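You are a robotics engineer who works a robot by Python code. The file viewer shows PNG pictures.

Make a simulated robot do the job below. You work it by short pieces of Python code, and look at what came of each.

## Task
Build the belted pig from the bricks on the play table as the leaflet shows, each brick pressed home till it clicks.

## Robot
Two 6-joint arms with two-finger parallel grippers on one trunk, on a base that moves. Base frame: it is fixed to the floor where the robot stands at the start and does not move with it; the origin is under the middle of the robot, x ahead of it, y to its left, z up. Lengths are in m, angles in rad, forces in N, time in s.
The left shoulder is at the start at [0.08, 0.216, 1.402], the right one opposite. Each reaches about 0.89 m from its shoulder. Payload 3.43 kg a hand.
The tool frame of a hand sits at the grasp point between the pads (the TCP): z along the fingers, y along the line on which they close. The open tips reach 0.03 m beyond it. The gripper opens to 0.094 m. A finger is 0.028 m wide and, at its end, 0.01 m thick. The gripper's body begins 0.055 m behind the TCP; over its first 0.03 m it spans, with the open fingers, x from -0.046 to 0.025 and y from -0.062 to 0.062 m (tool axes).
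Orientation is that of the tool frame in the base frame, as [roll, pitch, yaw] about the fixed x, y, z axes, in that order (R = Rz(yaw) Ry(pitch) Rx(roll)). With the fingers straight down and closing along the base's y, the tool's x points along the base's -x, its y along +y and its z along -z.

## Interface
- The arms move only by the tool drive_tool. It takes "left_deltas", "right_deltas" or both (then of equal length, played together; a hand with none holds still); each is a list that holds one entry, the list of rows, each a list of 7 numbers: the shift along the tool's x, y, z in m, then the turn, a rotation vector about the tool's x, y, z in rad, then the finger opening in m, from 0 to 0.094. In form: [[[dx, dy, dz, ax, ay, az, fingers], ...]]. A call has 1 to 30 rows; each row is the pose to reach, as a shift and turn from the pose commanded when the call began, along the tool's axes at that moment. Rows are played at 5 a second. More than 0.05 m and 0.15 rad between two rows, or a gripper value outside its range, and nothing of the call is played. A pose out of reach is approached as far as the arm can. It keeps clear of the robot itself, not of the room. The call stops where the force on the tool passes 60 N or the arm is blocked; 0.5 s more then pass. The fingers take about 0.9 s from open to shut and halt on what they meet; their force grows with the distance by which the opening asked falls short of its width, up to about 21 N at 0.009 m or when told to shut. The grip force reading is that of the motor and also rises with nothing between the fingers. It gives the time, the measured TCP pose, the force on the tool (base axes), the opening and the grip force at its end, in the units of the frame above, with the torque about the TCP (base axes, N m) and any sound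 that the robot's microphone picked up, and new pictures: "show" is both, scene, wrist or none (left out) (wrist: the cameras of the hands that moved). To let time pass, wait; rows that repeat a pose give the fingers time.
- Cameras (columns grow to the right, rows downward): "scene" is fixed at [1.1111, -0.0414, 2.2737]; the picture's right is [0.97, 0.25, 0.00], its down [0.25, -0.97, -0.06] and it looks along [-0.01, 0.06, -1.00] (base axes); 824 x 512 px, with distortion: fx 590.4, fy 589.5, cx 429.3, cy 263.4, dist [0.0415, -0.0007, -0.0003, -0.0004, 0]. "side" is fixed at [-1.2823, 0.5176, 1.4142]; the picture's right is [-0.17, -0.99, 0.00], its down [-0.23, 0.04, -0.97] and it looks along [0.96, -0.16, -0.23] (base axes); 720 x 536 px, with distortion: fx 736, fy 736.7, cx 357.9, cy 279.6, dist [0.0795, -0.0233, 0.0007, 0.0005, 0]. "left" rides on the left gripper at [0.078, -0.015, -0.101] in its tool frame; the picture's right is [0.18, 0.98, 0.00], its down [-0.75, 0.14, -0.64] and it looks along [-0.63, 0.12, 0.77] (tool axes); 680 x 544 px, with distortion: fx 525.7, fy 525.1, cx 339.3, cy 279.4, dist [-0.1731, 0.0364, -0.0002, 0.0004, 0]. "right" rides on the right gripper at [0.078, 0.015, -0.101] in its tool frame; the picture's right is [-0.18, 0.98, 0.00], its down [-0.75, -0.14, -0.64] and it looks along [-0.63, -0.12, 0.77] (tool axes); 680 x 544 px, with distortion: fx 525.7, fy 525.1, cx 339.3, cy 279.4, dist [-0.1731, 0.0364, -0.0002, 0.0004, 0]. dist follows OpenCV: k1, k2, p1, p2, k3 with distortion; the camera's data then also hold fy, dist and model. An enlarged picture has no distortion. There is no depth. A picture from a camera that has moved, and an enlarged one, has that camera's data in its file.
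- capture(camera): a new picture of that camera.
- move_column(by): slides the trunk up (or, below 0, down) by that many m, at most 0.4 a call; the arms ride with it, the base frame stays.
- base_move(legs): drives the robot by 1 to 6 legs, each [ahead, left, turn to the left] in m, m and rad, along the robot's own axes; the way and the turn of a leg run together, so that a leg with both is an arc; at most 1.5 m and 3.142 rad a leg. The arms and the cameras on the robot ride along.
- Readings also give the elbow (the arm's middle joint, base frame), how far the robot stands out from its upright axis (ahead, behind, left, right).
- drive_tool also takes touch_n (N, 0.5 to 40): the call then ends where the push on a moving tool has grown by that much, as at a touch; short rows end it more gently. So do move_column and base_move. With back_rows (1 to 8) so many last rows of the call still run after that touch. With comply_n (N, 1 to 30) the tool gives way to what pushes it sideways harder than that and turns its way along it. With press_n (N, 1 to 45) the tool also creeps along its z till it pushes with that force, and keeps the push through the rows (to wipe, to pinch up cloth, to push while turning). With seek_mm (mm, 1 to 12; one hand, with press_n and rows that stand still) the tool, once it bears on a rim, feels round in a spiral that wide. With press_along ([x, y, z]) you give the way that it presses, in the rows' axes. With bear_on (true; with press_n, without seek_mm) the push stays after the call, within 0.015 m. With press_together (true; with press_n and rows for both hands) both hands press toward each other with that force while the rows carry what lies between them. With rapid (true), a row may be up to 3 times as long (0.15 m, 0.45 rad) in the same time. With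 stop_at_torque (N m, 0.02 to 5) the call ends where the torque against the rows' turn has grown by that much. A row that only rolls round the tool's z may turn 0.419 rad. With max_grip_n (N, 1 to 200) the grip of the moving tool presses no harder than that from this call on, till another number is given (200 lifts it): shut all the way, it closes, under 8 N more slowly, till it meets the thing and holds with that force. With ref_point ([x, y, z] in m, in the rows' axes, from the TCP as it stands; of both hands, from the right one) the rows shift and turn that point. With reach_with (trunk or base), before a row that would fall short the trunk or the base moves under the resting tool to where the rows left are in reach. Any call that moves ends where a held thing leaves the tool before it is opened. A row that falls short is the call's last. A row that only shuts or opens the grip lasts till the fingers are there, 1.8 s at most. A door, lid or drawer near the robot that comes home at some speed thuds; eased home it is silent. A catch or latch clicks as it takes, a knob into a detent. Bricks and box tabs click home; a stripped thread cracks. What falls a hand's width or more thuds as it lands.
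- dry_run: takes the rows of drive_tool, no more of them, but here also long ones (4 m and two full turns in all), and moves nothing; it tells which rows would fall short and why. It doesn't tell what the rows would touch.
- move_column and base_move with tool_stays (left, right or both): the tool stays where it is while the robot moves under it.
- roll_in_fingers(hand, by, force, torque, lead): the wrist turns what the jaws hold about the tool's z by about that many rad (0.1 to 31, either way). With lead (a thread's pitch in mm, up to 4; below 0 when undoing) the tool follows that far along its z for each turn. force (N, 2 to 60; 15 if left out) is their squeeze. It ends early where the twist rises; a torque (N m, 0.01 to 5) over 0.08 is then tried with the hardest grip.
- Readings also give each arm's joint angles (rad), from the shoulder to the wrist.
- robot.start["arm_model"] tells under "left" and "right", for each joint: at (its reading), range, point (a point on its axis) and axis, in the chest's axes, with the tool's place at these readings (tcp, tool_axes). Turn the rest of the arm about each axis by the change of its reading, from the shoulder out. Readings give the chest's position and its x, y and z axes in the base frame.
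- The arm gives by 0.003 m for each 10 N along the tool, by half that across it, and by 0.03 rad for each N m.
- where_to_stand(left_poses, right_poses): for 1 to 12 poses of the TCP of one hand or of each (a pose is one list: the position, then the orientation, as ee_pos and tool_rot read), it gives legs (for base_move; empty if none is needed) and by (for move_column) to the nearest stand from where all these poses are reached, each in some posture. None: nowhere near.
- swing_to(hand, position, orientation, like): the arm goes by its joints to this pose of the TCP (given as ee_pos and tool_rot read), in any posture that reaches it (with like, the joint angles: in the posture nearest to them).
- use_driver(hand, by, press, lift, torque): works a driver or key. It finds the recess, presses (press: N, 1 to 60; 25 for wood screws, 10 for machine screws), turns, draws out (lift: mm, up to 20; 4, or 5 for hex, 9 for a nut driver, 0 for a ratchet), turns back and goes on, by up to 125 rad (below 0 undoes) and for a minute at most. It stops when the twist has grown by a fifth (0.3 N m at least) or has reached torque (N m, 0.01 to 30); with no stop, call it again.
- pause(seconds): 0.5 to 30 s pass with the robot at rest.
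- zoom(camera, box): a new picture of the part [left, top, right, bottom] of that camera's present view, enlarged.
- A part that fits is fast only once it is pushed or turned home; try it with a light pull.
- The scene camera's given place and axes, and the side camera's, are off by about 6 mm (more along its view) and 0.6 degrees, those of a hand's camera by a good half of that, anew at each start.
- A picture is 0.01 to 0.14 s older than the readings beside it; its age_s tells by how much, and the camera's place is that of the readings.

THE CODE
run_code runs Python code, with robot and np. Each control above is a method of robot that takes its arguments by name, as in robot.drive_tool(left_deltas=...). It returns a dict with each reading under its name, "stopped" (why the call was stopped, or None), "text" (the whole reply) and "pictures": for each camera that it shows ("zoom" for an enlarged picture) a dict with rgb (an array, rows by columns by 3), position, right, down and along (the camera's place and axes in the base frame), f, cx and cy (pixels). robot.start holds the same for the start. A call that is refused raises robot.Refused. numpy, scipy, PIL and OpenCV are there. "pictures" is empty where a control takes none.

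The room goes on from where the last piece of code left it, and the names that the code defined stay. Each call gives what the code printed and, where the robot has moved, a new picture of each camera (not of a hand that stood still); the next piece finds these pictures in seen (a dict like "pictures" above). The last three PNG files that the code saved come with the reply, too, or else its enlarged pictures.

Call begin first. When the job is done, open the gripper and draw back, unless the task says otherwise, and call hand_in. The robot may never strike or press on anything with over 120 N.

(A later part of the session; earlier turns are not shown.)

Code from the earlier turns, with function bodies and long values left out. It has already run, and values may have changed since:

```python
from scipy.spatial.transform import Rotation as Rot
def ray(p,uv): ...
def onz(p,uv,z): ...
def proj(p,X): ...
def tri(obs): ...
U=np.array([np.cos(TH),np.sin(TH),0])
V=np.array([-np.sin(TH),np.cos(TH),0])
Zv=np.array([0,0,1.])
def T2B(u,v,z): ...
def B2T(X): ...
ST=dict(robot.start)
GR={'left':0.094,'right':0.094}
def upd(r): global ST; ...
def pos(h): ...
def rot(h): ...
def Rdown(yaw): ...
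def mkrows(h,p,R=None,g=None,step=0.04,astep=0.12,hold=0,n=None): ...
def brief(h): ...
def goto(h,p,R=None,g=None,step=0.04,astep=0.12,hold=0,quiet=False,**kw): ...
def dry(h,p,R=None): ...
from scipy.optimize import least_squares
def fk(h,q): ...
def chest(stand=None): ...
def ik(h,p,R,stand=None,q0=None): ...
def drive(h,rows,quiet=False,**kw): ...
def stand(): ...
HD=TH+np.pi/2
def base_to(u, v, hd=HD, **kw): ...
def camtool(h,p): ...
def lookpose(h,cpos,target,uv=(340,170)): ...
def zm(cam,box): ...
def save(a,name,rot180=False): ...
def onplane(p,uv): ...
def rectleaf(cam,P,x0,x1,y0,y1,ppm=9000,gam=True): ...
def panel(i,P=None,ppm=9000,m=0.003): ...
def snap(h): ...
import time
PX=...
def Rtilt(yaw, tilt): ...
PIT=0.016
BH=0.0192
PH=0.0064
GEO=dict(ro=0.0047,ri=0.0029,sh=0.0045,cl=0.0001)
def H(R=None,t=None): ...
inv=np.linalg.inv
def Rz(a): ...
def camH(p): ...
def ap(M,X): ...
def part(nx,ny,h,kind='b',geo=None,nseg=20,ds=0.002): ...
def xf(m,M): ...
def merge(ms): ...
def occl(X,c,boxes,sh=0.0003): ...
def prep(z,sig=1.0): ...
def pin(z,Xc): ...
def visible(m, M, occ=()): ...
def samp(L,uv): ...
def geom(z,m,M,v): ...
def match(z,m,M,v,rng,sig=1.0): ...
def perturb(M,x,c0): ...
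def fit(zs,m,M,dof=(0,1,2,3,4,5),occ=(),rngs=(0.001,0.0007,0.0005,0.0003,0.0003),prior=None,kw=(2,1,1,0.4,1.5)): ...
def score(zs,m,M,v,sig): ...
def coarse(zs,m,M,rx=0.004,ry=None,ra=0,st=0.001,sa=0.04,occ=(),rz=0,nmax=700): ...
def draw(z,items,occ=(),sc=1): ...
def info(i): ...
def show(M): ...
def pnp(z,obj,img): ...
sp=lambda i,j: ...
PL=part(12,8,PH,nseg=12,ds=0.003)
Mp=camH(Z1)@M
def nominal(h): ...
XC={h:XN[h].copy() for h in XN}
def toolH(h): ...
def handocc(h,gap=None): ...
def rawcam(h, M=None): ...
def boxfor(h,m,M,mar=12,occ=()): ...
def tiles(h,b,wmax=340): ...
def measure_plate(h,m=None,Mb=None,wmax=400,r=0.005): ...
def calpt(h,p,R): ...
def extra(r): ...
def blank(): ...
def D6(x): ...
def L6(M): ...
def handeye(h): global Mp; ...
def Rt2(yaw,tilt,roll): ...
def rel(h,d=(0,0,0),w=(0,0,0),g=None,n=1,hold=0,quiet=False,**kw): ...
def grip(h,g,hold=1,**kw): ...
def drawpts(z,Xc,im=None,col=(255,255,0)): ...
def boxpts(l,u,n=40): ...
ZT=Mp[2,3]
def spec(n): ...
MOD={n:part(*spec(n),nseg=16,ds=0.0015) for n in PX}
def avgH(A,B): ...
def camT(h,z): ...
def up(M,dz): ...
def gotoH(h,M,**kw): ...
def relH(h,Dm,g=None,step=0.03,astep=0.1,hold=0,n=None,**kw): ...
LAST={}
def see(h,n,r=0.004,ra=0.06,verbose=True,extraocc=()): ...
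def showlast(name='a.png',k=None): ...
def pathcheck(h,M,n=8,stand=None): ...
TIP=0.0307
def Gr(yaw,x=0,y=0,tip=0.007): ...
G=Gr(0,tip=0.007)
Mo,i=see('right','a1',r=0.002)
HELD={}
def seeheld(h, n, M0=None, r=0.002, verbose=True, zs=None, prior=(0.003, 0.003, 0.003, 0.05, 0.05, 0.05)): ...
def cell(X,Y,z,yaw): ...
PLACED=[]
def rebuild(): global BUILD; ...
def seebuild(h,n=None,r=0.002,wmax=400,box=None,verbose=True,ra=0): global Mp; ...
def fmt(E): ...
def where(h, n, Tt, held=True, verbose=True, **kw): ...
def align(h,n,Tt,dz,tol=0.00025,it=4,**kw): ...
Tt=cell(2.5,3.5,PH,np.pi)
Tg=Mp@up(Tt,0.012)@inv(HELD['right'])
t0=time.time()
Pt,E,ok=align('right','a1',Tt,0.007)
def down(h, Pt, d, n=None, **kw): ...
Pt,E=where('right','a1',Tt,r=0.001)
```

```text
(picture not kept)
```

```python
def drive(h,rows,quiet=False,**kw):
    ST.pop(h+'_mean force',None)
    r=upd(robot.drive_tool(**{h+'_deltas':[rows]},**kw))
    GR[h]=rows[-1][6]
    e=extra(r).replace('; the commanded pose now lies on the row\'s line, as far along as the tool got','').replace('the force on the tool changed by as much as was asked','touch')
    if not quiet or e: print(brief(h),'|',e)
    return r
def brief(h):
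    F=np.array(ST.get(h+'_mean force',ST[h+'_wrist_force']));M=np.array(ST[h+'_moment']);B=np.stack([U,V,Zv])
    return f"{h} T{np.round(B2T(pos(h))*1e3,1)} F{np.round(B@F,1)} M{np.round(B@M,2)} gap {ST[h+'_finger_gap']} gf {ST[h+'_grasp_force']}"
for k in range(6):
    r=down('right',Pt,0.001)
    Pt,E=where('right','a1',Tt,r=0.001)
    if 'click' in r['text'] or E[2,3]<0.0005: break
blank()
```

```text
right T[-408.6  103.5  766.4] F[-1.   0.3  3.1] M[0.02 0.06 0.  ] gap 0.0624 gf 20.6 | 
  err d(mm)[0.59 0.38 3.89] rot(deg)[-0.1   0.32 -0.01] | plate T[-361.41  102.97  719.27] rpy[-0.03 -0.    0.85] 0.9 | held 0.83
right T[-408.8  103.5  766.5] F[1.4 0.5 5.7] M[ 0.09  0.03 -0.01] gap 0.0624 gf 20.7 | 
  err d(mm)[0.51 0.34 3.9 ] rot(deg)[-0.13  0.22 -0.01] | plate T[-361.52  102.96  719.34] rpy[-0.01 -0.    0.85] 0.88 | held 0.85
right T[-409.   103.5  766.5] F[2.  0.2 8.3] M[-0.11 -0.02  0.  ] gap 0.0624 gf 21.0 | 
  err d(mm)[0.46 0.32 3.91] rot(deg)[-0.11  0.19 -0.01] | plate T[-361.66  102.97  719.3 ] rpy[-0.01  0.02  0.85] 0.88 | held 0.84
right T[-409.2  103.4  766.5] F[ 2.3 -0.1  8. ] M[-0.13  0.01  0.02] gap 0.0624 gf 21.4 | 
  err d(mm)[0.37 0.32 3.9 ] rot(deg)[-0.1   0.21  0.  ] | plate T[-361.75  102.85  719.33] rpy[-0.01 -0.    0.84] 0.89 | held 0.82
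right T[-409.   103.5  766.4] F[-0.4 -0.7 10.1] M[0.17 0.12 0.03] gap 0.0624 gf 21.2 | 
  err d(mm)[0.35 0.33 3.85] rot(deg)[-0.09  0.46  0.01] | plate T[-360.88  103.75  718.6 ] rpy[0.01 0.04 0.81] 0.88 | held 0.83
right T[-409.   103.4  766.4] F[-0.4 -0.9 13.1] M[-0.23  0.15 -0.01] gap 0.0624 gf 20.6 | 
  err d(mm)[0.37 0.33 3.82] rot(deg)[-0.1   0.54  0.01] | plate T[-360.84  103.76  718.67] rpy[ 0.04 -0.01  0.82] 0.89 | held 0.83
at 89 s; pictures: scene, side, z.png
```

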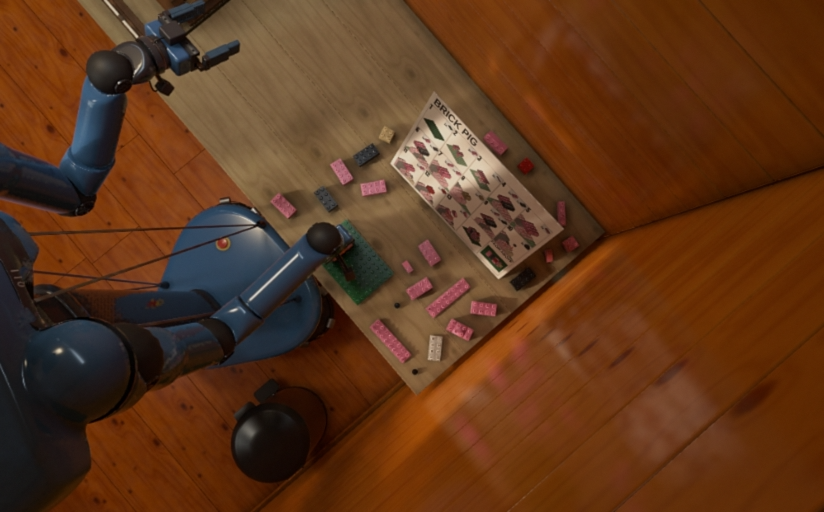

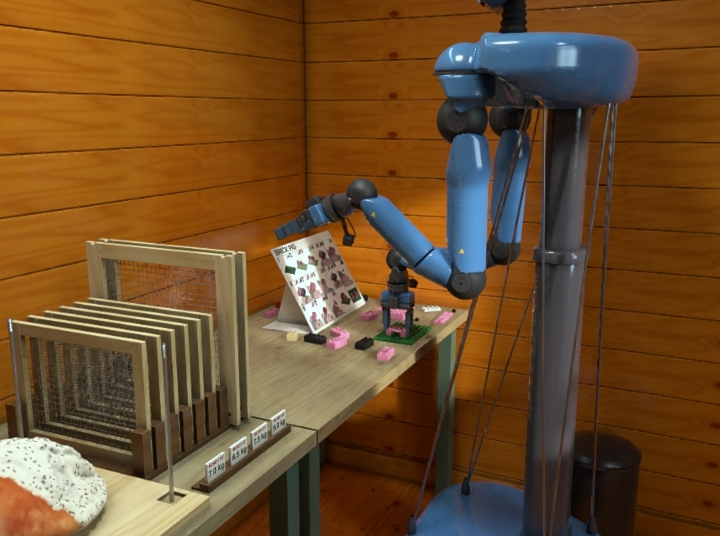

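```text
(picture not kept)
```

```python
for k in range(3):
    r=down('right',Pt,0.0015)
    Pt,E=where('right','a1',Tt,r=0.001)
    if 'click' in r['text'] or E[2,3]<0.003: break
seeheld('right','a1',r=0);showlast()
```

```text
right T[-408.9  103.5  766.2] F[ 0.3 -1.6 17.7] M[-0.24  0.22  0.02] gap 0.0624 gf 21.2 | 
  err d(mm)[0.38 0.34 3.77] rot(deg)[-0.1   0.79  0.01] | plate T[-360.89  103.79  718.58] rpy[0.03 0.03 0.83] 0.89 | held 0.83
right T[-408.9  103.5  766. ] F[ 0.3 -2.8 22.4] M[-0.11  0.16  0.03] gap 0.0624 gf 20.8 | 
  err d(mm)[0.4  0.34 3.7 ] rot(deg)[-0.11  1.15  0.02] | plate T[-360.84  103.83  718.66] rpy[ 0.06 -0.02  0.84] 0.89 | held 0.81
right T[-409.1  103.3  766.2] F[ 0.5 -3.2 25.3] M[-0.12  0.08  0.08] gap 0.0624 gf 20.4 | 
  err d(mm)[0.38 0.33 3.7 ] rot(deg)[-0.13  1.19  0.01] | plate T[-360.99  103.75  718.72] rpy[0.04 0.04 0.84] 0.88 | held 0.83
held a1 tip in part [-0.06 -0.3   6.16] tool z in part [-1.79 -0.19] look yaw -0.25 {'n': 483, 'inl': 0.82, 'rms': 0.068}
at 92 s; pictures: scene, side, a.png
```

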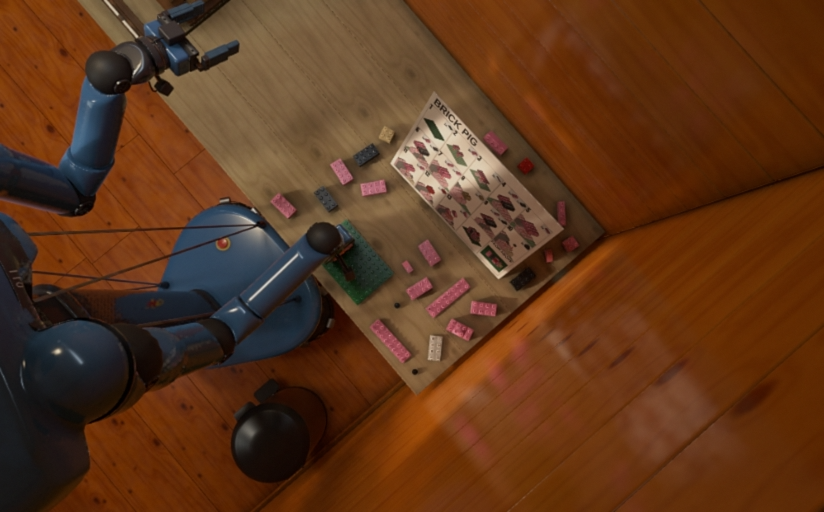

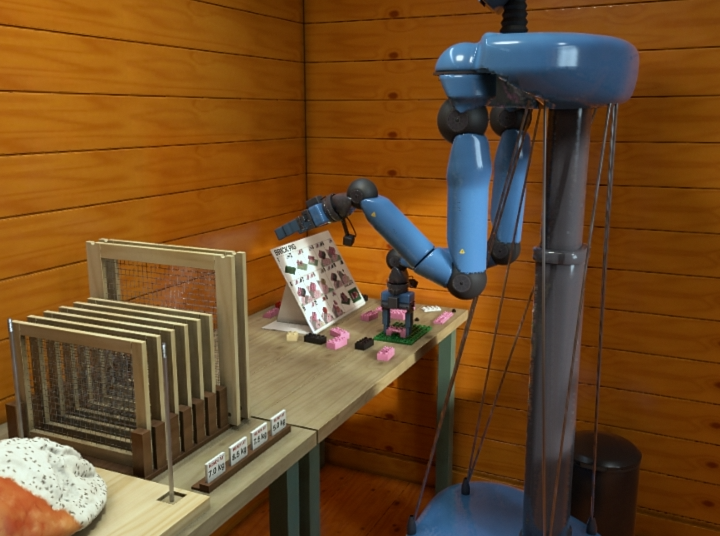

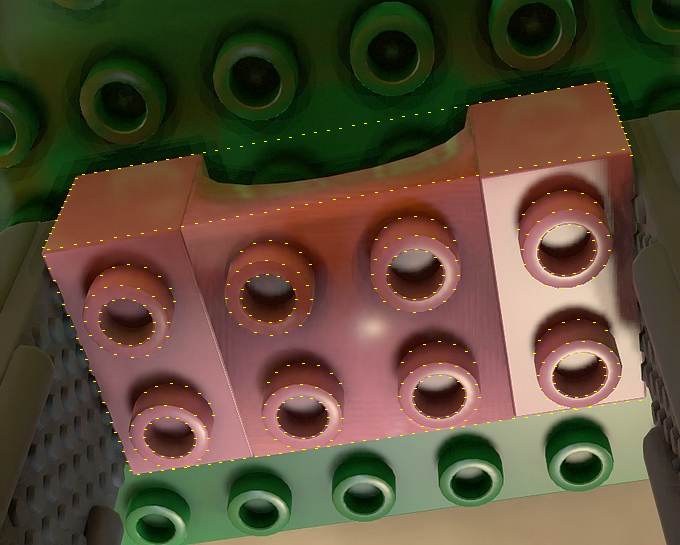

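```python
r=down('right',Pt,-0.0125)
Pt,E=where('right','a1',Tt,r=0.001)
def nudge(h,Pt,d,w=(0,0,0),Tt=None,**kw):
    # shift d and small turn w (plate axes, about the held part's bottom centre)
    Rr=Rot.from_rotvec(Pt[:3,:3]@np.array(w,float)).as_matrix();c=HELD[h][:3,3]
    return relH(h,H(Rr,c-Rr@c+Pt[:3,:3]@np.array(d,float)),hold=2,**kw)
x=L6(E);nudge('right',Pt,[-x[0]-0.0003,-x[1],0.0055-x[2]],quiet=True)
Pt,E=where('right','a1',Tt,r=0.001,held=False)
r=down('right',Pt,0.004,touch_n=2)
Pt,E=where('right','a1',Tt,r=0.001)
blank()
```

```text
right T[-408.   103.   768.6] F[0.  0.2 0. ] M[0.   0.   0.03] gap 0.0624 gf 20.8 | 
  err d(mm)[ 0.05 -0.36  6.29] rot(deg)[-0.17  1.04 -0.09] | plate T[-360.33  103.76  718.5 ] rpy[ 0.01 -0.    0.81] 0.84 | held 0.85
  err d(mm)[-0.72  0.56  5.12] rot(deg)[-0.17  1.02 -0.09] | plate T[-361.32  104.69  719.65] rpy[-0.   -0.    0.84] 0.84 | held None
right T[-410.6  103.   765.3] F[-0.1 -0.3  0.1] M[ 0.01 -0.08 -0.01] gap 0.0624 gf 20.8 | stopped in row 4 (right hand): touch
  err d(mm)[-0.66  0.01  2.93] rot(deg)[-0.22  1.07  0.03] | plate T[-361.66  104.3   719.03] rpy[0.06 0.03 0.72] 0.89 | held 0.84
at 97 s; pictures: scene, side, z.png
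```

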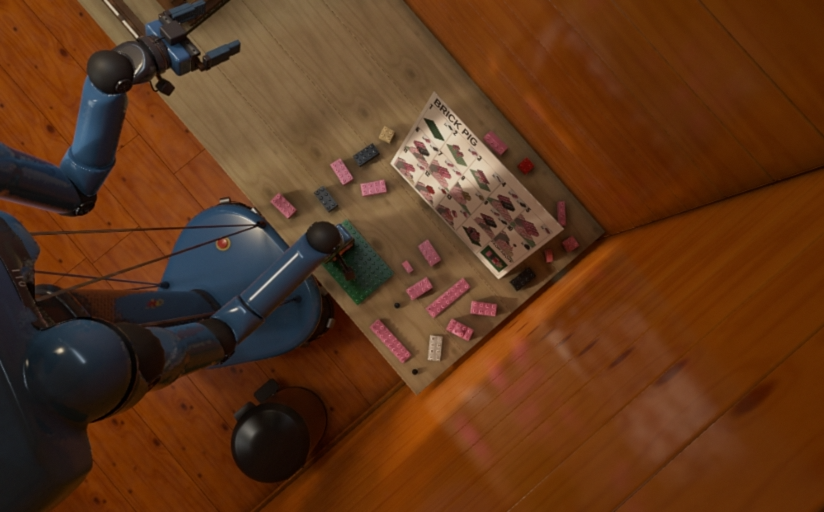

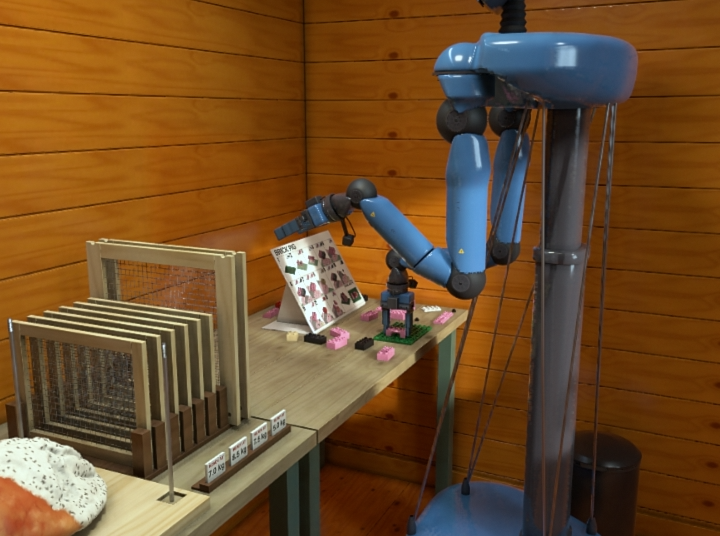

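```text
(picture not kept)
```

```python
for k in range(8):
    r=down('right',Pt,0.0012)
    Pt,E=where('right','a1',Tt,r=0.001)
    if 'click' in r['text'] or E[2,3]<0.000: break
blank()
```

```text
right T[-408.4  105.   764.6] F[-0.4 -0.5  0.7] M[-0.05  0.02  0.  ] gap 0.0624 gf 21.2 | 
  err d(mm)[-0.66  0.02  2.92] rot(deg)[-0.26  1.1   0.05] | plate T[-360.03  105.07  719.05] rpy[0.07 0.02 0.7 ] 0.9 | held 0.85
right T[-408.1  104.9  764.4] F[-1.  -0.1  5.4] M[-0.02  0.01  0.01] gap 0.0624 gf 21.0 | 
  err d(mm)[-0.65  0.02  2.69] rot(deg)[-0.17  1.14  0.06] | plate T[-359.8   104.99  719.02] rpy[0.08 0.05 0.7 ] 0.9 | held 0.83
right T[-408.1  105.   764.1] F[ 0.3 -1.6  7.5] M[-0.07 -0.02  0.01] gap 0.0624 gf 21.1 | 
  err d(mm)[-0.64  0.03  2.45] rot(deg)[-0.24  1.06  0.05] | plate T[-359.74  104.98  719.01] rpy[0.06 0.03 0.7 ] 0.89 | held 0.84
right T[-409.7  105.2  765.1] F[ 0.6 -1.8  8.1] M[-0.02 -0.02 -0.01] gap 0.0624 gf 21.2 | 
  err d(mm)[-0.68  0.03  1.43] rot(deg)[-0.25  1.06  0.04] | plate T[-360.73  105.43  719.8 ] rpy[0.06 0.06 0.7 ] 0.9 | held 0.82
right T[-408.1  104.9  762.9] F[ 2.3 -0.8  8.4] M[-0.02 -0.13 -0.01] gap 0.0624 gf 21.0 | 
  err d(mm)[-0.7   0.03  0.29] rot(deg)[-0.03  0.84  0.04] | plate T[-359.75  105.08  719.06] rpy[0.03 0.02 0.64] 0.89 | held 0.83
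right T[-408.4  104.7  761.5] F[ 2.  -0.6  8.4] M[-0.04 -0.09 -0.02] gap 0.0624 gf 20.9 | heard: click
  err d(mm)[-0.73  0.01 -0.35] rot(deg)[-0.07  0.89  0.04] | plate T[-359.99  105.43  718.84] rpy[0.04 0.03 0.64] 0.89 | held 0.83
at 103 s; pictures: scene, right, side, z.png
```

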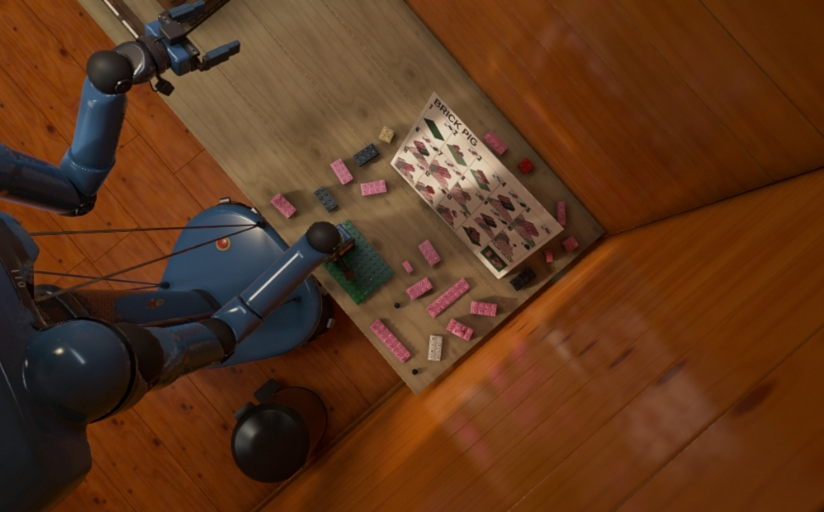

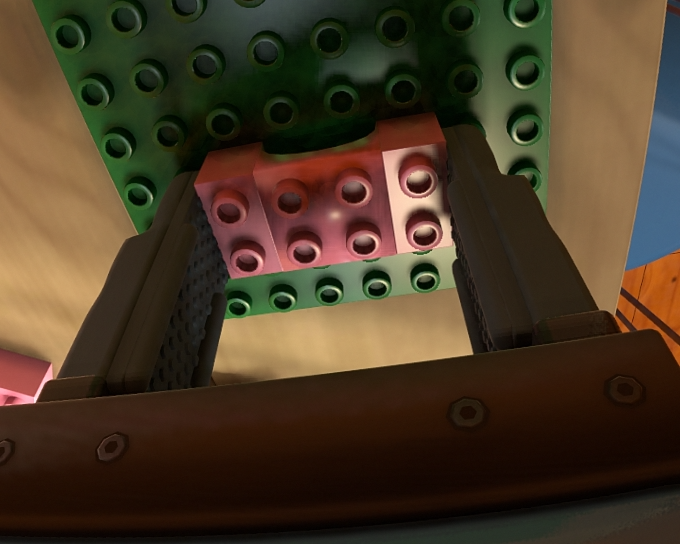

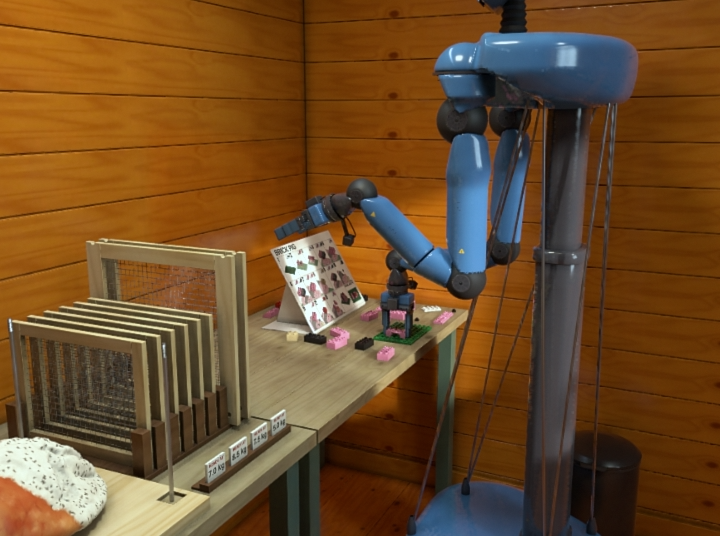

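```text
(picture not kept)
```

```python
r=down('right',Pt,0.002)
Pt,E=where('right','a1',Tt,r=0.001)
SEAT=[dict(zs=LAST['zs'],Mpl=inv(XC['right'])@Pt,Tt=Tt.copy(),n='a1',occ=handocc('right',0.066))]
r=down('right',Pt,-0.0045)
grip('right',0.080,hold=1)
def setplate():
    global Mp
    Pb=LAST['Pb'];Mp=H(Rz(np.arctan2(Pb[1,0],Pb[0,0])),[Pb[0,3],Pb[1,3],ZT])
setplate()
def seatshot(h,n,Tt):
    HELD[h]=inv(toolH(h))@Mp@Tt
    Pt,i,zs=seebuild(h,n);M=inv(XC[h])@Pt
    z2=tiles(h,boxfor(h,MOD[n],M@Tt,10,handocc(h)),330)
    SEAT.append(dict(zs=zs+z2,Mpl=M,Tt=Tt.copy(),n=n,occ=handocc(h)))
    Mb,i=fit(z2,MOD[n],M@Tt,occ=handocc(h));A=inv(M)@Mb;print(fmt(H(A[:3,:3]@Tt[:3,:3].T,A[:3,3]-Tt[:3,3])),info(i))
    LAST.update(zs=z2,items=[(MOD[n],M@Tt)])
seatshot('right','a1',Tt);
z=LAST['zs'][0];save(draw(z,LAST['items'],LAST['occ'],sc=2),'a.png')
rel('right',(0,0,-0.03),n=3,hold=1,quiet=True)
seatshot('right','a1',Tt)
```

```text
right T[-408.4  104.7  761.5] F[-0.7 -2.1 12.3] M[-0.08 -0.12 -0.05] gap 0.0624 gf 20.3 | 
  err d(mm)[-0.72  0.02 -0.35] rot(deg)[-0.06  0.86  0.03] | plate T[-360.01  105.41  718.87] rpy[0.03 0.02 0.64] 0.89 | held 0.83
right T[-409.   104.3  761.9] F[-0.1  1.1  2.5] M[-0.05 -0.06  0.03] gap 0.0624 gf 21.1 | 
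right T[-409.5  102.7  760.1] F[0.2 0.3 1.2] M[-0.01 -0.01  0.02] gap 0.0799 gf 0.0 | 
build T[-360.14  103.76  719.43] rpy[0.03 0.08 0.73] {'n': 970, 'inl': 0.89, 'rms': 0.061}
d(mm)[-0.66  0.06 -0.31] rot(deg)[ 0.13  0.86 -0.06] {'n': 503, 'inl': 0.85, 'rms': 0.068}
build T[-360.5  103.3  719. ] rpy[0.01 0.05 0.74] {'n': 1154, 'inl': 0.83, 'rms': 0.067}
d(mm)[-0.68  0.05 -0.47] rot(deg)[ 0.15  0.86 -0.04] {'n': 503, 'inl': 0.85, 'rms': 0.067}
at 107 s; pictures: scene, right, side, a.png
```

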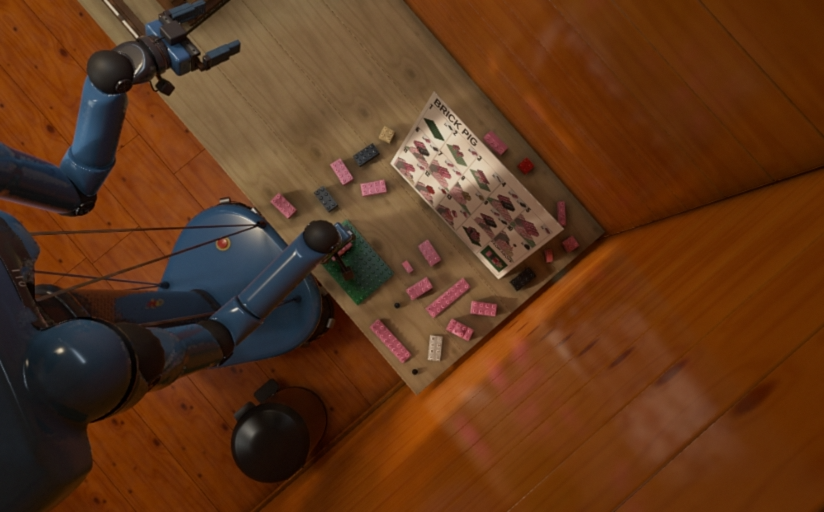

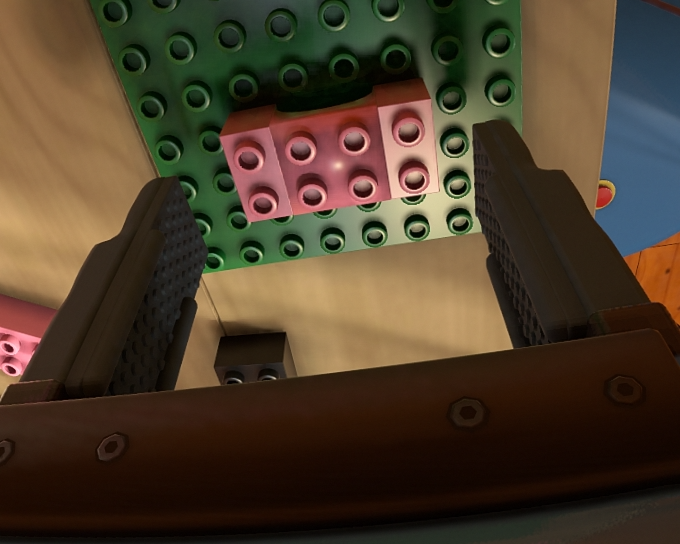

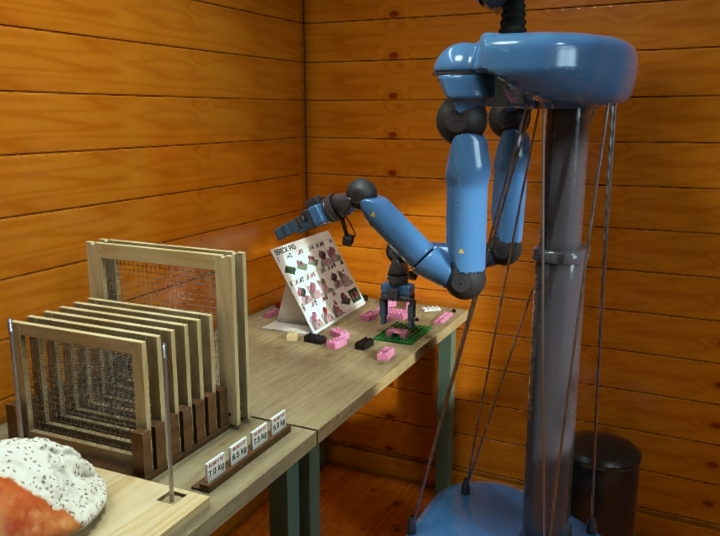

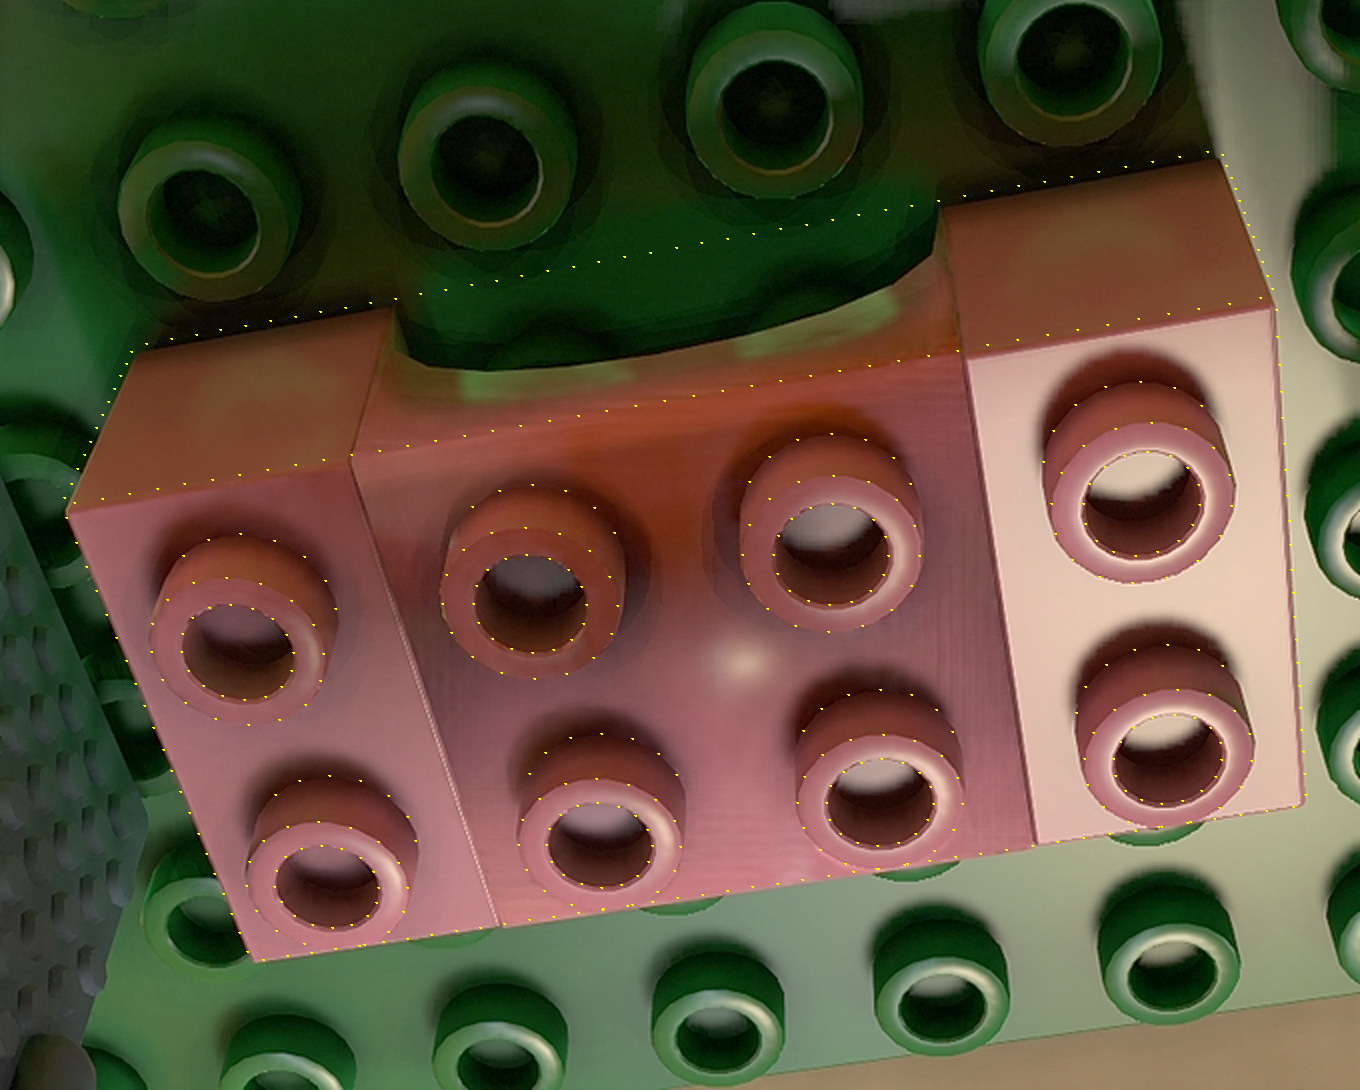

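```python
import inspect
_part0=part
def part(nx,ny,h,kind='b',geo=None,nseg=20,ds=0.002):
    g=geo or GEO;m=_part0(nx,ny,h,kind,dict(g,cl=0.0001),nseg,ds)
    P=m['P'];K=m['K'];e=(K==0)
    a=nx*PIT/2-0.0001;b=ny*PIT/2-0.0001;dc=g['cl']-0.0001
    P[e&(np.abs(P[:,0])>a-1e-6),0]*=(a-dc)/a;P[e&(np.abs(P[:,1])>b-1e-6),1]*=(b-dc)/b
    P[e&(P[:,2]<1e-6),2]+=g.get('zb',0);P[e&(P[:,2]>h-1e-6),2]+=g.get('zt',0)
    s=K==3
    P[s]+=m['N1'][s]*g.get('drb',0)
    m['boxes']=[(B,l+np.array([dc,dc,0]),u-np.array([dc,dc,0])) for B,l,u in m['boxes']]
    return m
for yaw,dz in [(HD,0.04),(HD-np.pi/2,0.035)]:
    c=(Mp@Tt)[:3,3]
    goto('right',c+[0,0,0.037+dz],Rdown(yaw),g=0.094,hold=1,quiet=True)
    seatshot('right','a1',Tt)
keys=['cl','zb','zt','sh','ri','ro','drb'];GEO.update(zb=0,zt=0,drb=0)
def geofit(rng):
    data=[];m0=part(2,4,BH,nseg=24,ds=0.001);pl0=part(12,8,PH,nseg=12,ds=0.003)
    for s in SEAT:
        Mb=s['Mpl']@s['Tt'];oc=s['occ']+[(Mb@B,l-.001,u+[.001,.001,.005]) for B,l,u in m0['boxes']]
        s['Mpl'],i=fit(s['zs'],pl0,s['Mpl'],occ=oc,rngs=(0.0005,0.0003,0.0003));Mb=s['Mpl']@s['Tt']
        z=s['zs'][-1];a=match(z,m0,Mb,visible(m0,Mb,s['occ']),rng);data.append((z,Mb,a))
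    w=np.sqrt(np.concatenate([a['w'] for z,Mb,a in data]))
    def f(x):
        m=part(2,4,BH,geo=dict(GEO,**dict(zip(keys,x*1e-3))),nseg=24,ds=0.001)
        return w*np.concatenate([((pin(z,ap(Mb,m['P'][a['idx']]))-a['q'])*a['n']).sum(1)/a['ppm'] for z,Mb,a in data])*1e3
    s=least_squares(f,np.array([GEO[k] for k in keys])*1e3,loss='cauchy',f_scale=0.08,diff_step=None)
    GEO.update(dict(zip(keys,s.x*1e-3)));print(dict(zip(keys,np.round(s.x,3))),np.mean(np.abs(s.fun)<0.1))
for rng in(0.0006,0.0004,0.0003,0.0003):geofit(rng)
MOD={n:part(*spec(n),nseg=16,ds=0.0015) for n in PX};PL=part(12,8,PH,nseg=12,ds=0.003);rebuild()
for s in SEAT:
    Mb,i=fit(s['zs'][-1:],MOD['a1'],s['Mpl']@s['Tt'],occ=s['occ']);A=inv(s['Mpl'])@Mb;print(fmt(H(A[:3,:3]@s['Tt'][:3,:3].T,A[:3,3]-s['Tt'][:3,3])),info(i))
blank()
```

```text
build T[-360.35  102.89  719.37] rpy[ 0.01 -0.08  0.77] {'n': 2458, 'inl': 0.91, 'rms': 0.06}
d(mm)[ 0.04  0.52 -0.54] rot(deg)[ 0.45  0.06 -0.01] {'n': 480, 'inl': 0.92, 'rms': 0.064}
build T[-360.23  103.84  719.17] rpy[0.   0.02 0.78] {'n': 1953, 'inl': 0.92, 'rms': 0.058}
d(mm)[ 0.48 -0.13 -0.24] rot(deg)[-0.24 -0.75 -0.07] {'n': 503, 'inl': 0.85, 'rms': 0.062}
{'cl': np.float64(0.231), 'zb': np.float64(0.832), 'zt': np.float64(0.464), 'sh': np.float64(4.57), 'ri': np.float64(2.98), 'ro': np.float64(4.595), 'drb': np.float64(-0.049)} 0.7059294871794872
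{'cl': np.float64(0.233), 'zb': np.float64(0.923), 'zt': np.float64(0.559), 'sh': np.float64(4.62), 'ri': np.float64(2.981), 'ro': np.float64(4.6), 'drb': np.float64(-0.083)} 0.7240918803418803
{'cl': np.float64(0.228), 'zb': np.float64(0.986), 'zt': np.float64(0.607), 'sh': np.float64(4.671), 'ri': np.float64(2.981), 'ro': np.float64(4.601), 'drb': np.float64(-0.104)} 0.7427884615384616
{'cl': np.float64(0.227), 'zb': np.float64(1.04), 'zt': np.float64(0.654), 'sh': np.float64(4.721), 'ri': np.float64(2.981), 'ro': np.float64(4.601), 'drb': np.float64(-0.126)} 0.7377136752136753
d(mm)[-0.08 -0.08 -0.06] rot(deg)[-0.07 -0.08  0.1 ] {'n': 503, 'inl': 0.83, 'rms': 0.067}
d(mm)[-0.06 -0.08 -0.07] rot(deg)[ 0.01 -0.05  0.03] {'n': 503, 'inl': 0.85, 'rms': 0.063}
d(mm)[-0.11 -0.08 -0.14] rot(deg)[-0.02  0.11  0.05] {'n': 503, 'inl': 0.83, 'rms': 0.062}
d(mm)[-0.09 -0.04  0.05] rot(deg)[ 0.03  0.12 -0.04] {'n': 480, 'inl': 0.94, 'rms': 0.057}
d(mm)[-0.04  0.    0.  ] rot(deg)[ 0.02  0.1  -0.03] {'n': 502, 'inl': 0.92, 'rms': 0.052}
at 113 s; pictures: scene, right, side, z.png
```

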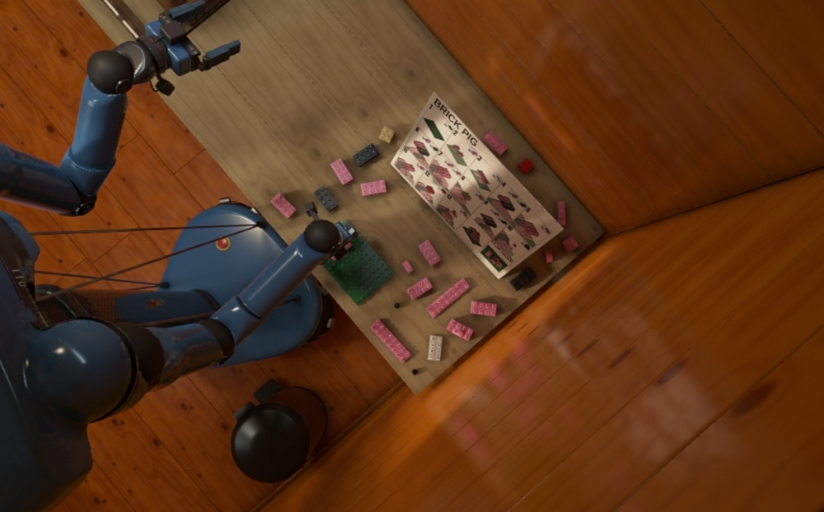

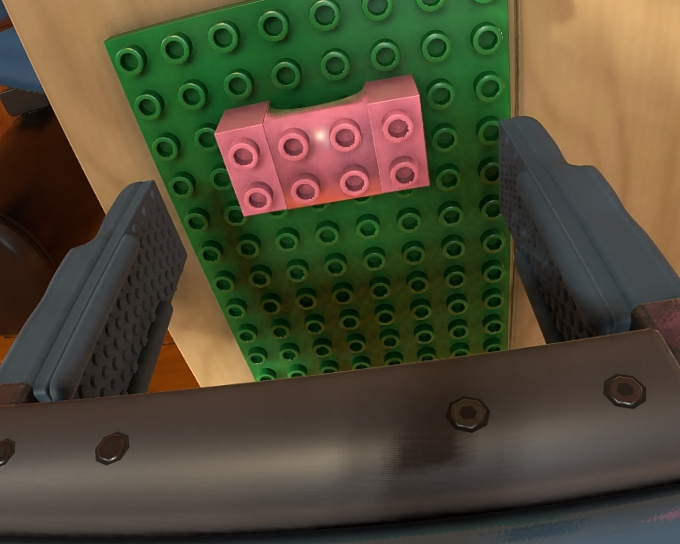

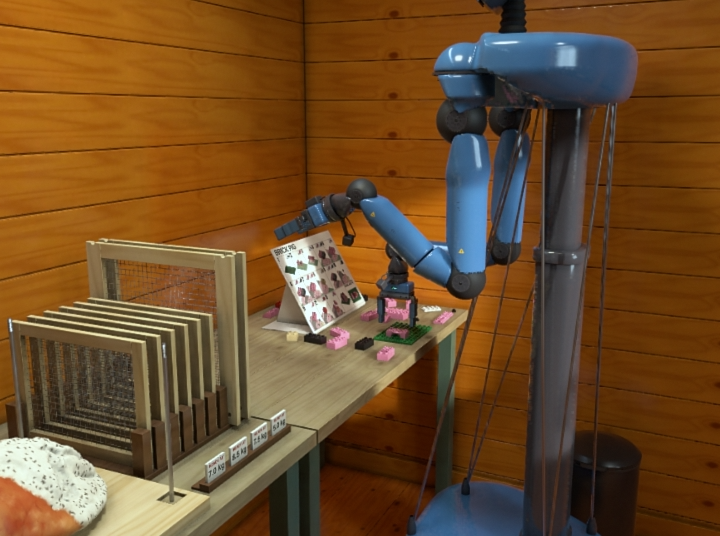

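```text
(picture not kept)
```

```python
d=GEO['zt'];GEO['sh']-=d;GEO['zb']-=d;GEO['zt']=0;GEO['drb']=0.0001
for s in SEAT: s['Mpl']=s['Mpl']@H(None,[0,0,d])
keys=['cl','zb','sh','ri','ro','drb']
for rng in(0.0004,0.0003,0.0003,0.0003):geofit(rng)
MOD={n:part(*spec(n),nseg=16,ds=0.0015) for n in PX};PL=part(12,8,PH,nseg=12,ds=0.003)
for s in SEAT:
    Mb,i=fit(s['zs'][-1:],MOD['a1'],s['Mpl']@s['Tt'],occ=s['occ']);A=inv(s['Mpl'])@Mb;print(fmt(H(A[:3,:3]@s['Tt'][:3,:3].T,A[:3,3]-s['Tt'][:3,3])),info(i))
PLACED.append(('a1',Tt.copy()));rebuild()
Pt,i,zs=seebuild('right');blank()
```

```text
{'cl': np.float64(0.222), 'zb': np.float64(0.456), 'sh': np.float64(4.119), 'ri': np.float64(2.981), 'ro': np.float64(4.601), 'drb': np.float64(0.113)} 0.7365749398877905
{'cl': np.float64(0.214), 'zb': np.float64(0.523), 'sh': np.float64(4.168), 'ri': np.float64(2.981), 'ro': np.float64(4.601), 'drb': np.float64(0.097)} 0.7638258081752605
{'cl': np.float64(0.205), 'zb': np.float64(0.595), 'sh': np.float64(4.218), 'ri': np.float64(2.981), 'ro': np.float64(4.599), 'drb': np.float64(0.078)} 0.7729700854700855
{'cl': np.float64(0.198), 'zb': np.float64(0.669), 'sh': np.float64(4.269), 'ri': np.float64(2.98), 'ro': np.float64(4.598), 'drb': np.float64(0.06)} 0.7724358974358975
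d(mm)[-0.13 -0.06 -0.05] rot(deg)[-0.07  0.13  0.16] {'n': 503, 'inl': 0.83, 'rms': 0.067}
d(mm)[-0.1  -0.06 -0.02] rot(deg)[-0.    0.2   0.09] {'n': 503, 'inl': 0.87, 'rms': 0.064}
d(mm)[-0.15 -0.07 -0.07] rot(deg)[-0.03  0.29  0.08] {'n': 503, 'inl': 0.88, 'rms': 0.065}
d(mm)[-0.06  0.01  0.04] rot(deg)[ 0.05  0.08 -0.04] {'n': 480, 'inl': 0.95, 'rms': 0.056}
d(mm)[-0.   -0.02  0.01] rot(deg)[-0.03  0.06 -0.03] {'n': 502, 'inl': 0.93, 'rms': 0.059}
build T[-360.28  103.84  719.48] rpy[0.01 0.06 0.77] {'n': 2435, 'inl': 0.96, 'rms': 0.052}
at 113 s; pictures: z.png
```

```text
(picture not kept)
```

```python
DZ=0.0
def geofit(rng):
    global DZ
    data=[];m0=part(2,4,BH,nseg=24,ds=0.001);pl0=part(12,8,PH,nseg=12,ds=0.003)
    for s in SEAT:
        Mb=s['Mpl']@s['Tt'];oc=s['occ']+[(Mb@B,l-.001,u+[.001,.001,.005]) for B,l,u in m0['boxes']]
        s['Mpl'],i=fit(s['zs'],pl0,s['Mpl'],occ=oc,rngs=(0.0005,0.0003,0.0003));Mb=s['Mpl']@s['Tt']
        z=s['zs'][-1];M2=Mb@H(None,[0,0,DZ]);a=match(z,m0,M2,visible(m0,M2,s['occ']),rng);data.append((z,Mb,a))
    w=np.sqrt(np.concatenate([a['w'] for z,Mb,a in data]))
    def f(x):
        m=part(2,4,BH,geo=dict(GEO,**dict(zip(keys,x[:-1]*1e-3))),nseg=24,ds=0.001)
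        return w*np.concatenate([((pin(z,ap(Mb,m['P'][a['idx']]+[0,0,x[-1]*1e-3]))-a['q'])*a['n']).sum(1)/a['ppm'] for z,Mb,a in data])*1e3
    s=least_squares(f,np.array([GEO[k] for k in keys]+[DZ])*1e3,loss='cauchy',f_scale=0.08)
    GEO.update(dict(zip(keys,s.x[:-1]*1e-3)));DZ=s.x[-1]*1e-3;print(keys,np.round(s.x,3),np.mean(np.abs(s.fun)<0.1))
for rng in(0.0004,0.0003,0.0003,0.0003,0.0003):geofit(rng)
MOD={n:part(*spec(n),nseg=16,ds=0.0015) for n in PX};PL=part(12,8,PH,nseg=12,ds=0.003)
for s in SEAT:
    Mb,i=fit(s['zs'][-1:],MOD['a1'],s['Mpl']@s['Tt'],occ=s['occ']);A=inv(s['Mpl'])@Mb;print(fmt(H(A[:3,:3]@s['Tt'][:3,:3].T,A[:3,3]-s['Tt'][:3,3])),info(i))
blank()
```

```text
['cl', 'zb', 'sh', 'ri', 'ro', 'drb'] [0.235 0.372 4.076 2.981 4.597 0.131 0.249] 0.7598824786324786
['cl', 'zb', 'sh', 'ri', 'ro', 'drb'] [0.244 0.281 3.992 2.98  4.604 0.158 0.139] 0.7707721079348117
['cl', 'zb', 'sh', 'ri', 'ro', 'drb'] [0.242 0.272 3.987 2.981 4.604 0.162 0.054] 0.7711841753541834
['cl', 'zb', 'sh', 'ri', 'ro', 'drb'] [0.237 0.303 4.008 2.981 4.604 0.156 0.025] 0.7677091686714782
['cl', 'zb', 'sh', 'ri', 'ro', 'drb'] [0.233 0.324 4.023 2.981 4.603 0.15  0.031] 0.7695803261160118
d(mm)[-0.06 -0.08 -0.02] rot(deg)[-0.06 -0.14  0.09] {'n': 503, 'inl': 0.85, 'rms': 0.064}
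d(mm)[-0.04 -0.07 -0.04] rot(deg)[ 0.01 -0.1   0.02] {'n': 503, 'inl': 0.88, 'rms': 0.062}
d(mm)[-0.1  -0.07 -0.11] rot(deg)[-0.01  0.08  0.04] {'n': 503, 'inl': 0.85, 'rms': 0.059}
d(mm)[-0.09 -0.05  0.09] rot(deg)[ 0.02  0.13 -0.04] {'n': 480, 'inl': 0.95, 'rms': 0.054}
d(mm)[-0.05  0.01  0.04] rot(deg)[ 0.04  0.09 -0.02] {'n': 502, 'inl': 0.93, 'rms': 0.046}
at 113 s; pictures: z.png
```

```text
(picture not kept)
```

```python
TIP=0.0303;ZT=0.7196;rebuild();seebuild('right');setplate()
rel('right',(0,0,-0.07),n=3,quiet=True)
W=[]
for cp,tg in [((-0.33,0.10,1.0),(0.02,0.20,0.78)),((-0.30,0.12,0.86),(0.02,0.20,0.78))]:
    p,R=lookpose('right',T2B(*cp),T2B(*tg),(340,170));print(B2T(p),pathcheck('right',H(R,p)))
    goto('right',p,R,hold=1)
    z=zm('right',[90,0,590,400]);z['C']=camT('right',z);W.append(z)
for z,n in zip(W,'ab'):save(z['rgb'],n+'.png')
```

```text
build T[-360.28  103.84  719.71] rpy[0.01 0.05 0.76] {'n': 2435, 'inl': 0.96, 'rms': 0.051}
[-0.2121  0.1331  0.9545] (np.float64(6.699616206666442e-10), array([ 0.2354, -0.0442,  0.    ,  2.058 , -0.4693, -1.7182,  0.7394]))
right T[-208.4  131.5  950.3] F[-0.5  1.  -0.1] M[-0.01 -0.02 -0.03] gap 0.0934 gf 0.2 | 
[-0.1733  0.1511  0.8535] (np.float64(6.835629850797282e-10), array([ 0.2028, -0.0636,  0.    ,  1.6322, -0.7923, -1.2476,  1.0834]))
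right T[-176.2  155.2  857.1] F[-0.2  0.3 -0.8] M[0.04 0.01 0.06] gap 0.0934 gf 0.1 |
at 117 s; pictures: scene, right, side, a.png, b.png
```

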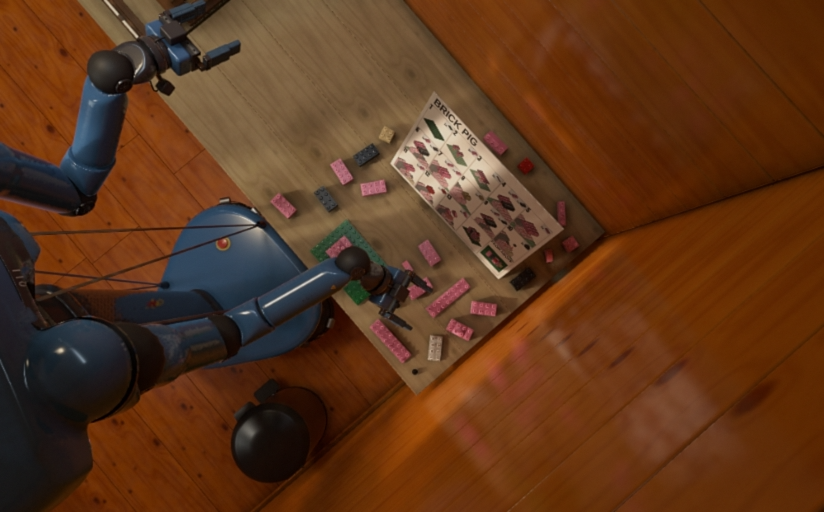

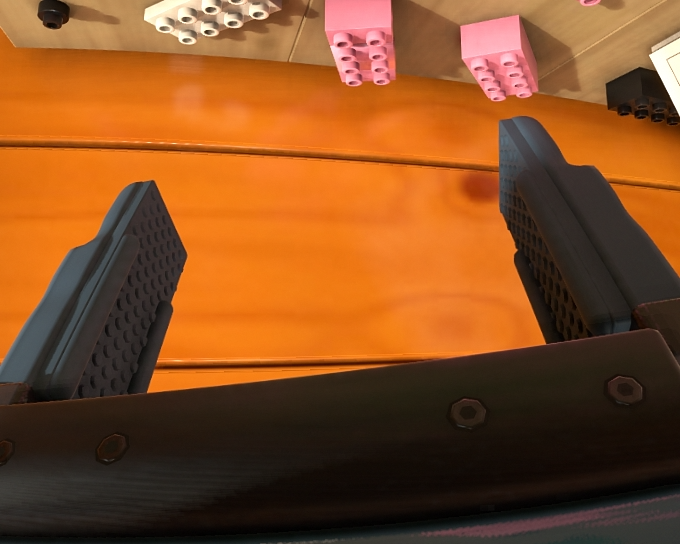

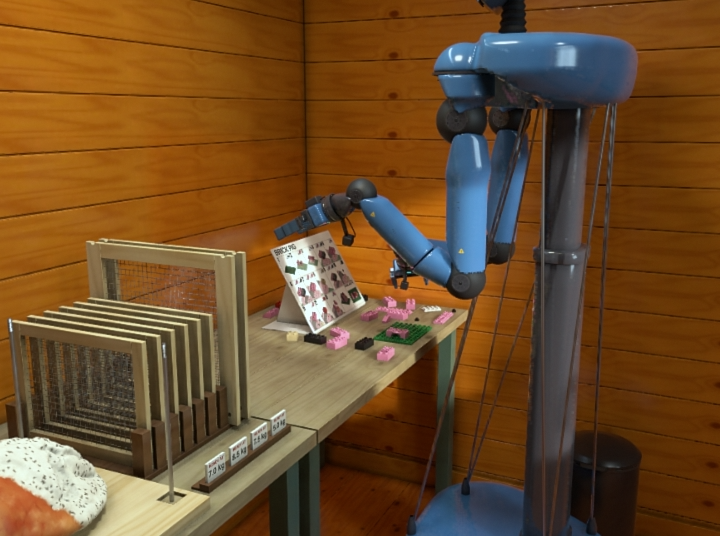

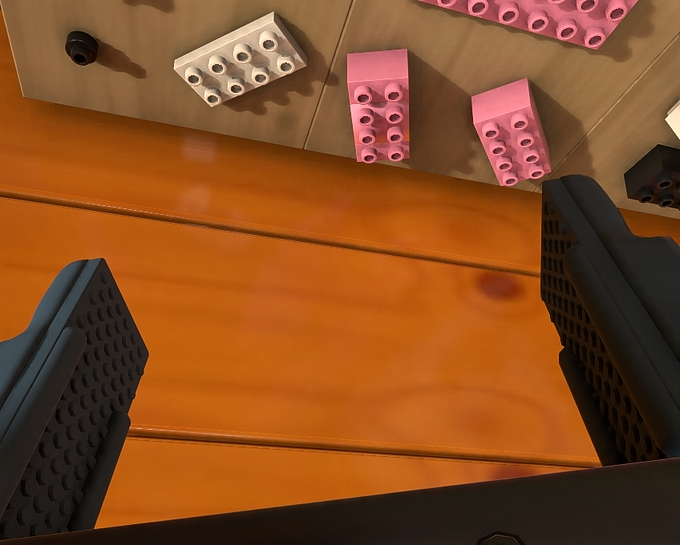

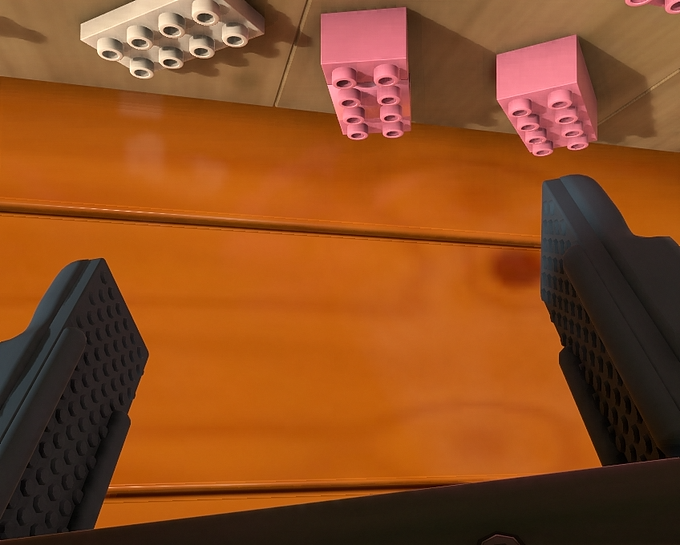

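```python
def fixcam(z):
    C=z['C'];return dict(z,position=C[:3,3],right=C[:3,0],down=C[:3,1],along=C[:3,2])
Wa,Wb=fixcam(W[0]),fixcam(W[1])
print('table edge',B2T(onz(Wa,[(22,97),(305,149),(680,217),(5,0)],ZT)))
def lineint(a,pa,b,pb):
    n=np.cross(*ray(b,pb));r=ray(a,pa);t=((b['position']-a['position'])@n)/(r@n);return B2T(a['position']+r*t[:,None])
print(lineint(Wa,[(100,210),(500,268)],Wb,[(100,215),(500,242)]))
print(lineint(Wa,[(150,433),(560,461)],Wb,[(120,490),(390,487)]))
print(B2T(tri([(Wa,(501,287)),(Wb,(516,268))])[0]))
blank()
```

```text
table edge [[ 0.0134  0.0071  0.7196]
 [ 0.0126  0.1726  0.7196]
 [ 0.0103  0.4573  0.7196]
 [-0.0522  0.0102  0.7196]]
[[0.03   0.0548 0.7754]
 [0.0258 0.3123 0.7763]]
[[0.0311 0.0956 0.9068]
 [0.0183 0.3371 0.9098]]
[0.0283 0.3116 0.7896]
at 117 s; pictures: z.png
```

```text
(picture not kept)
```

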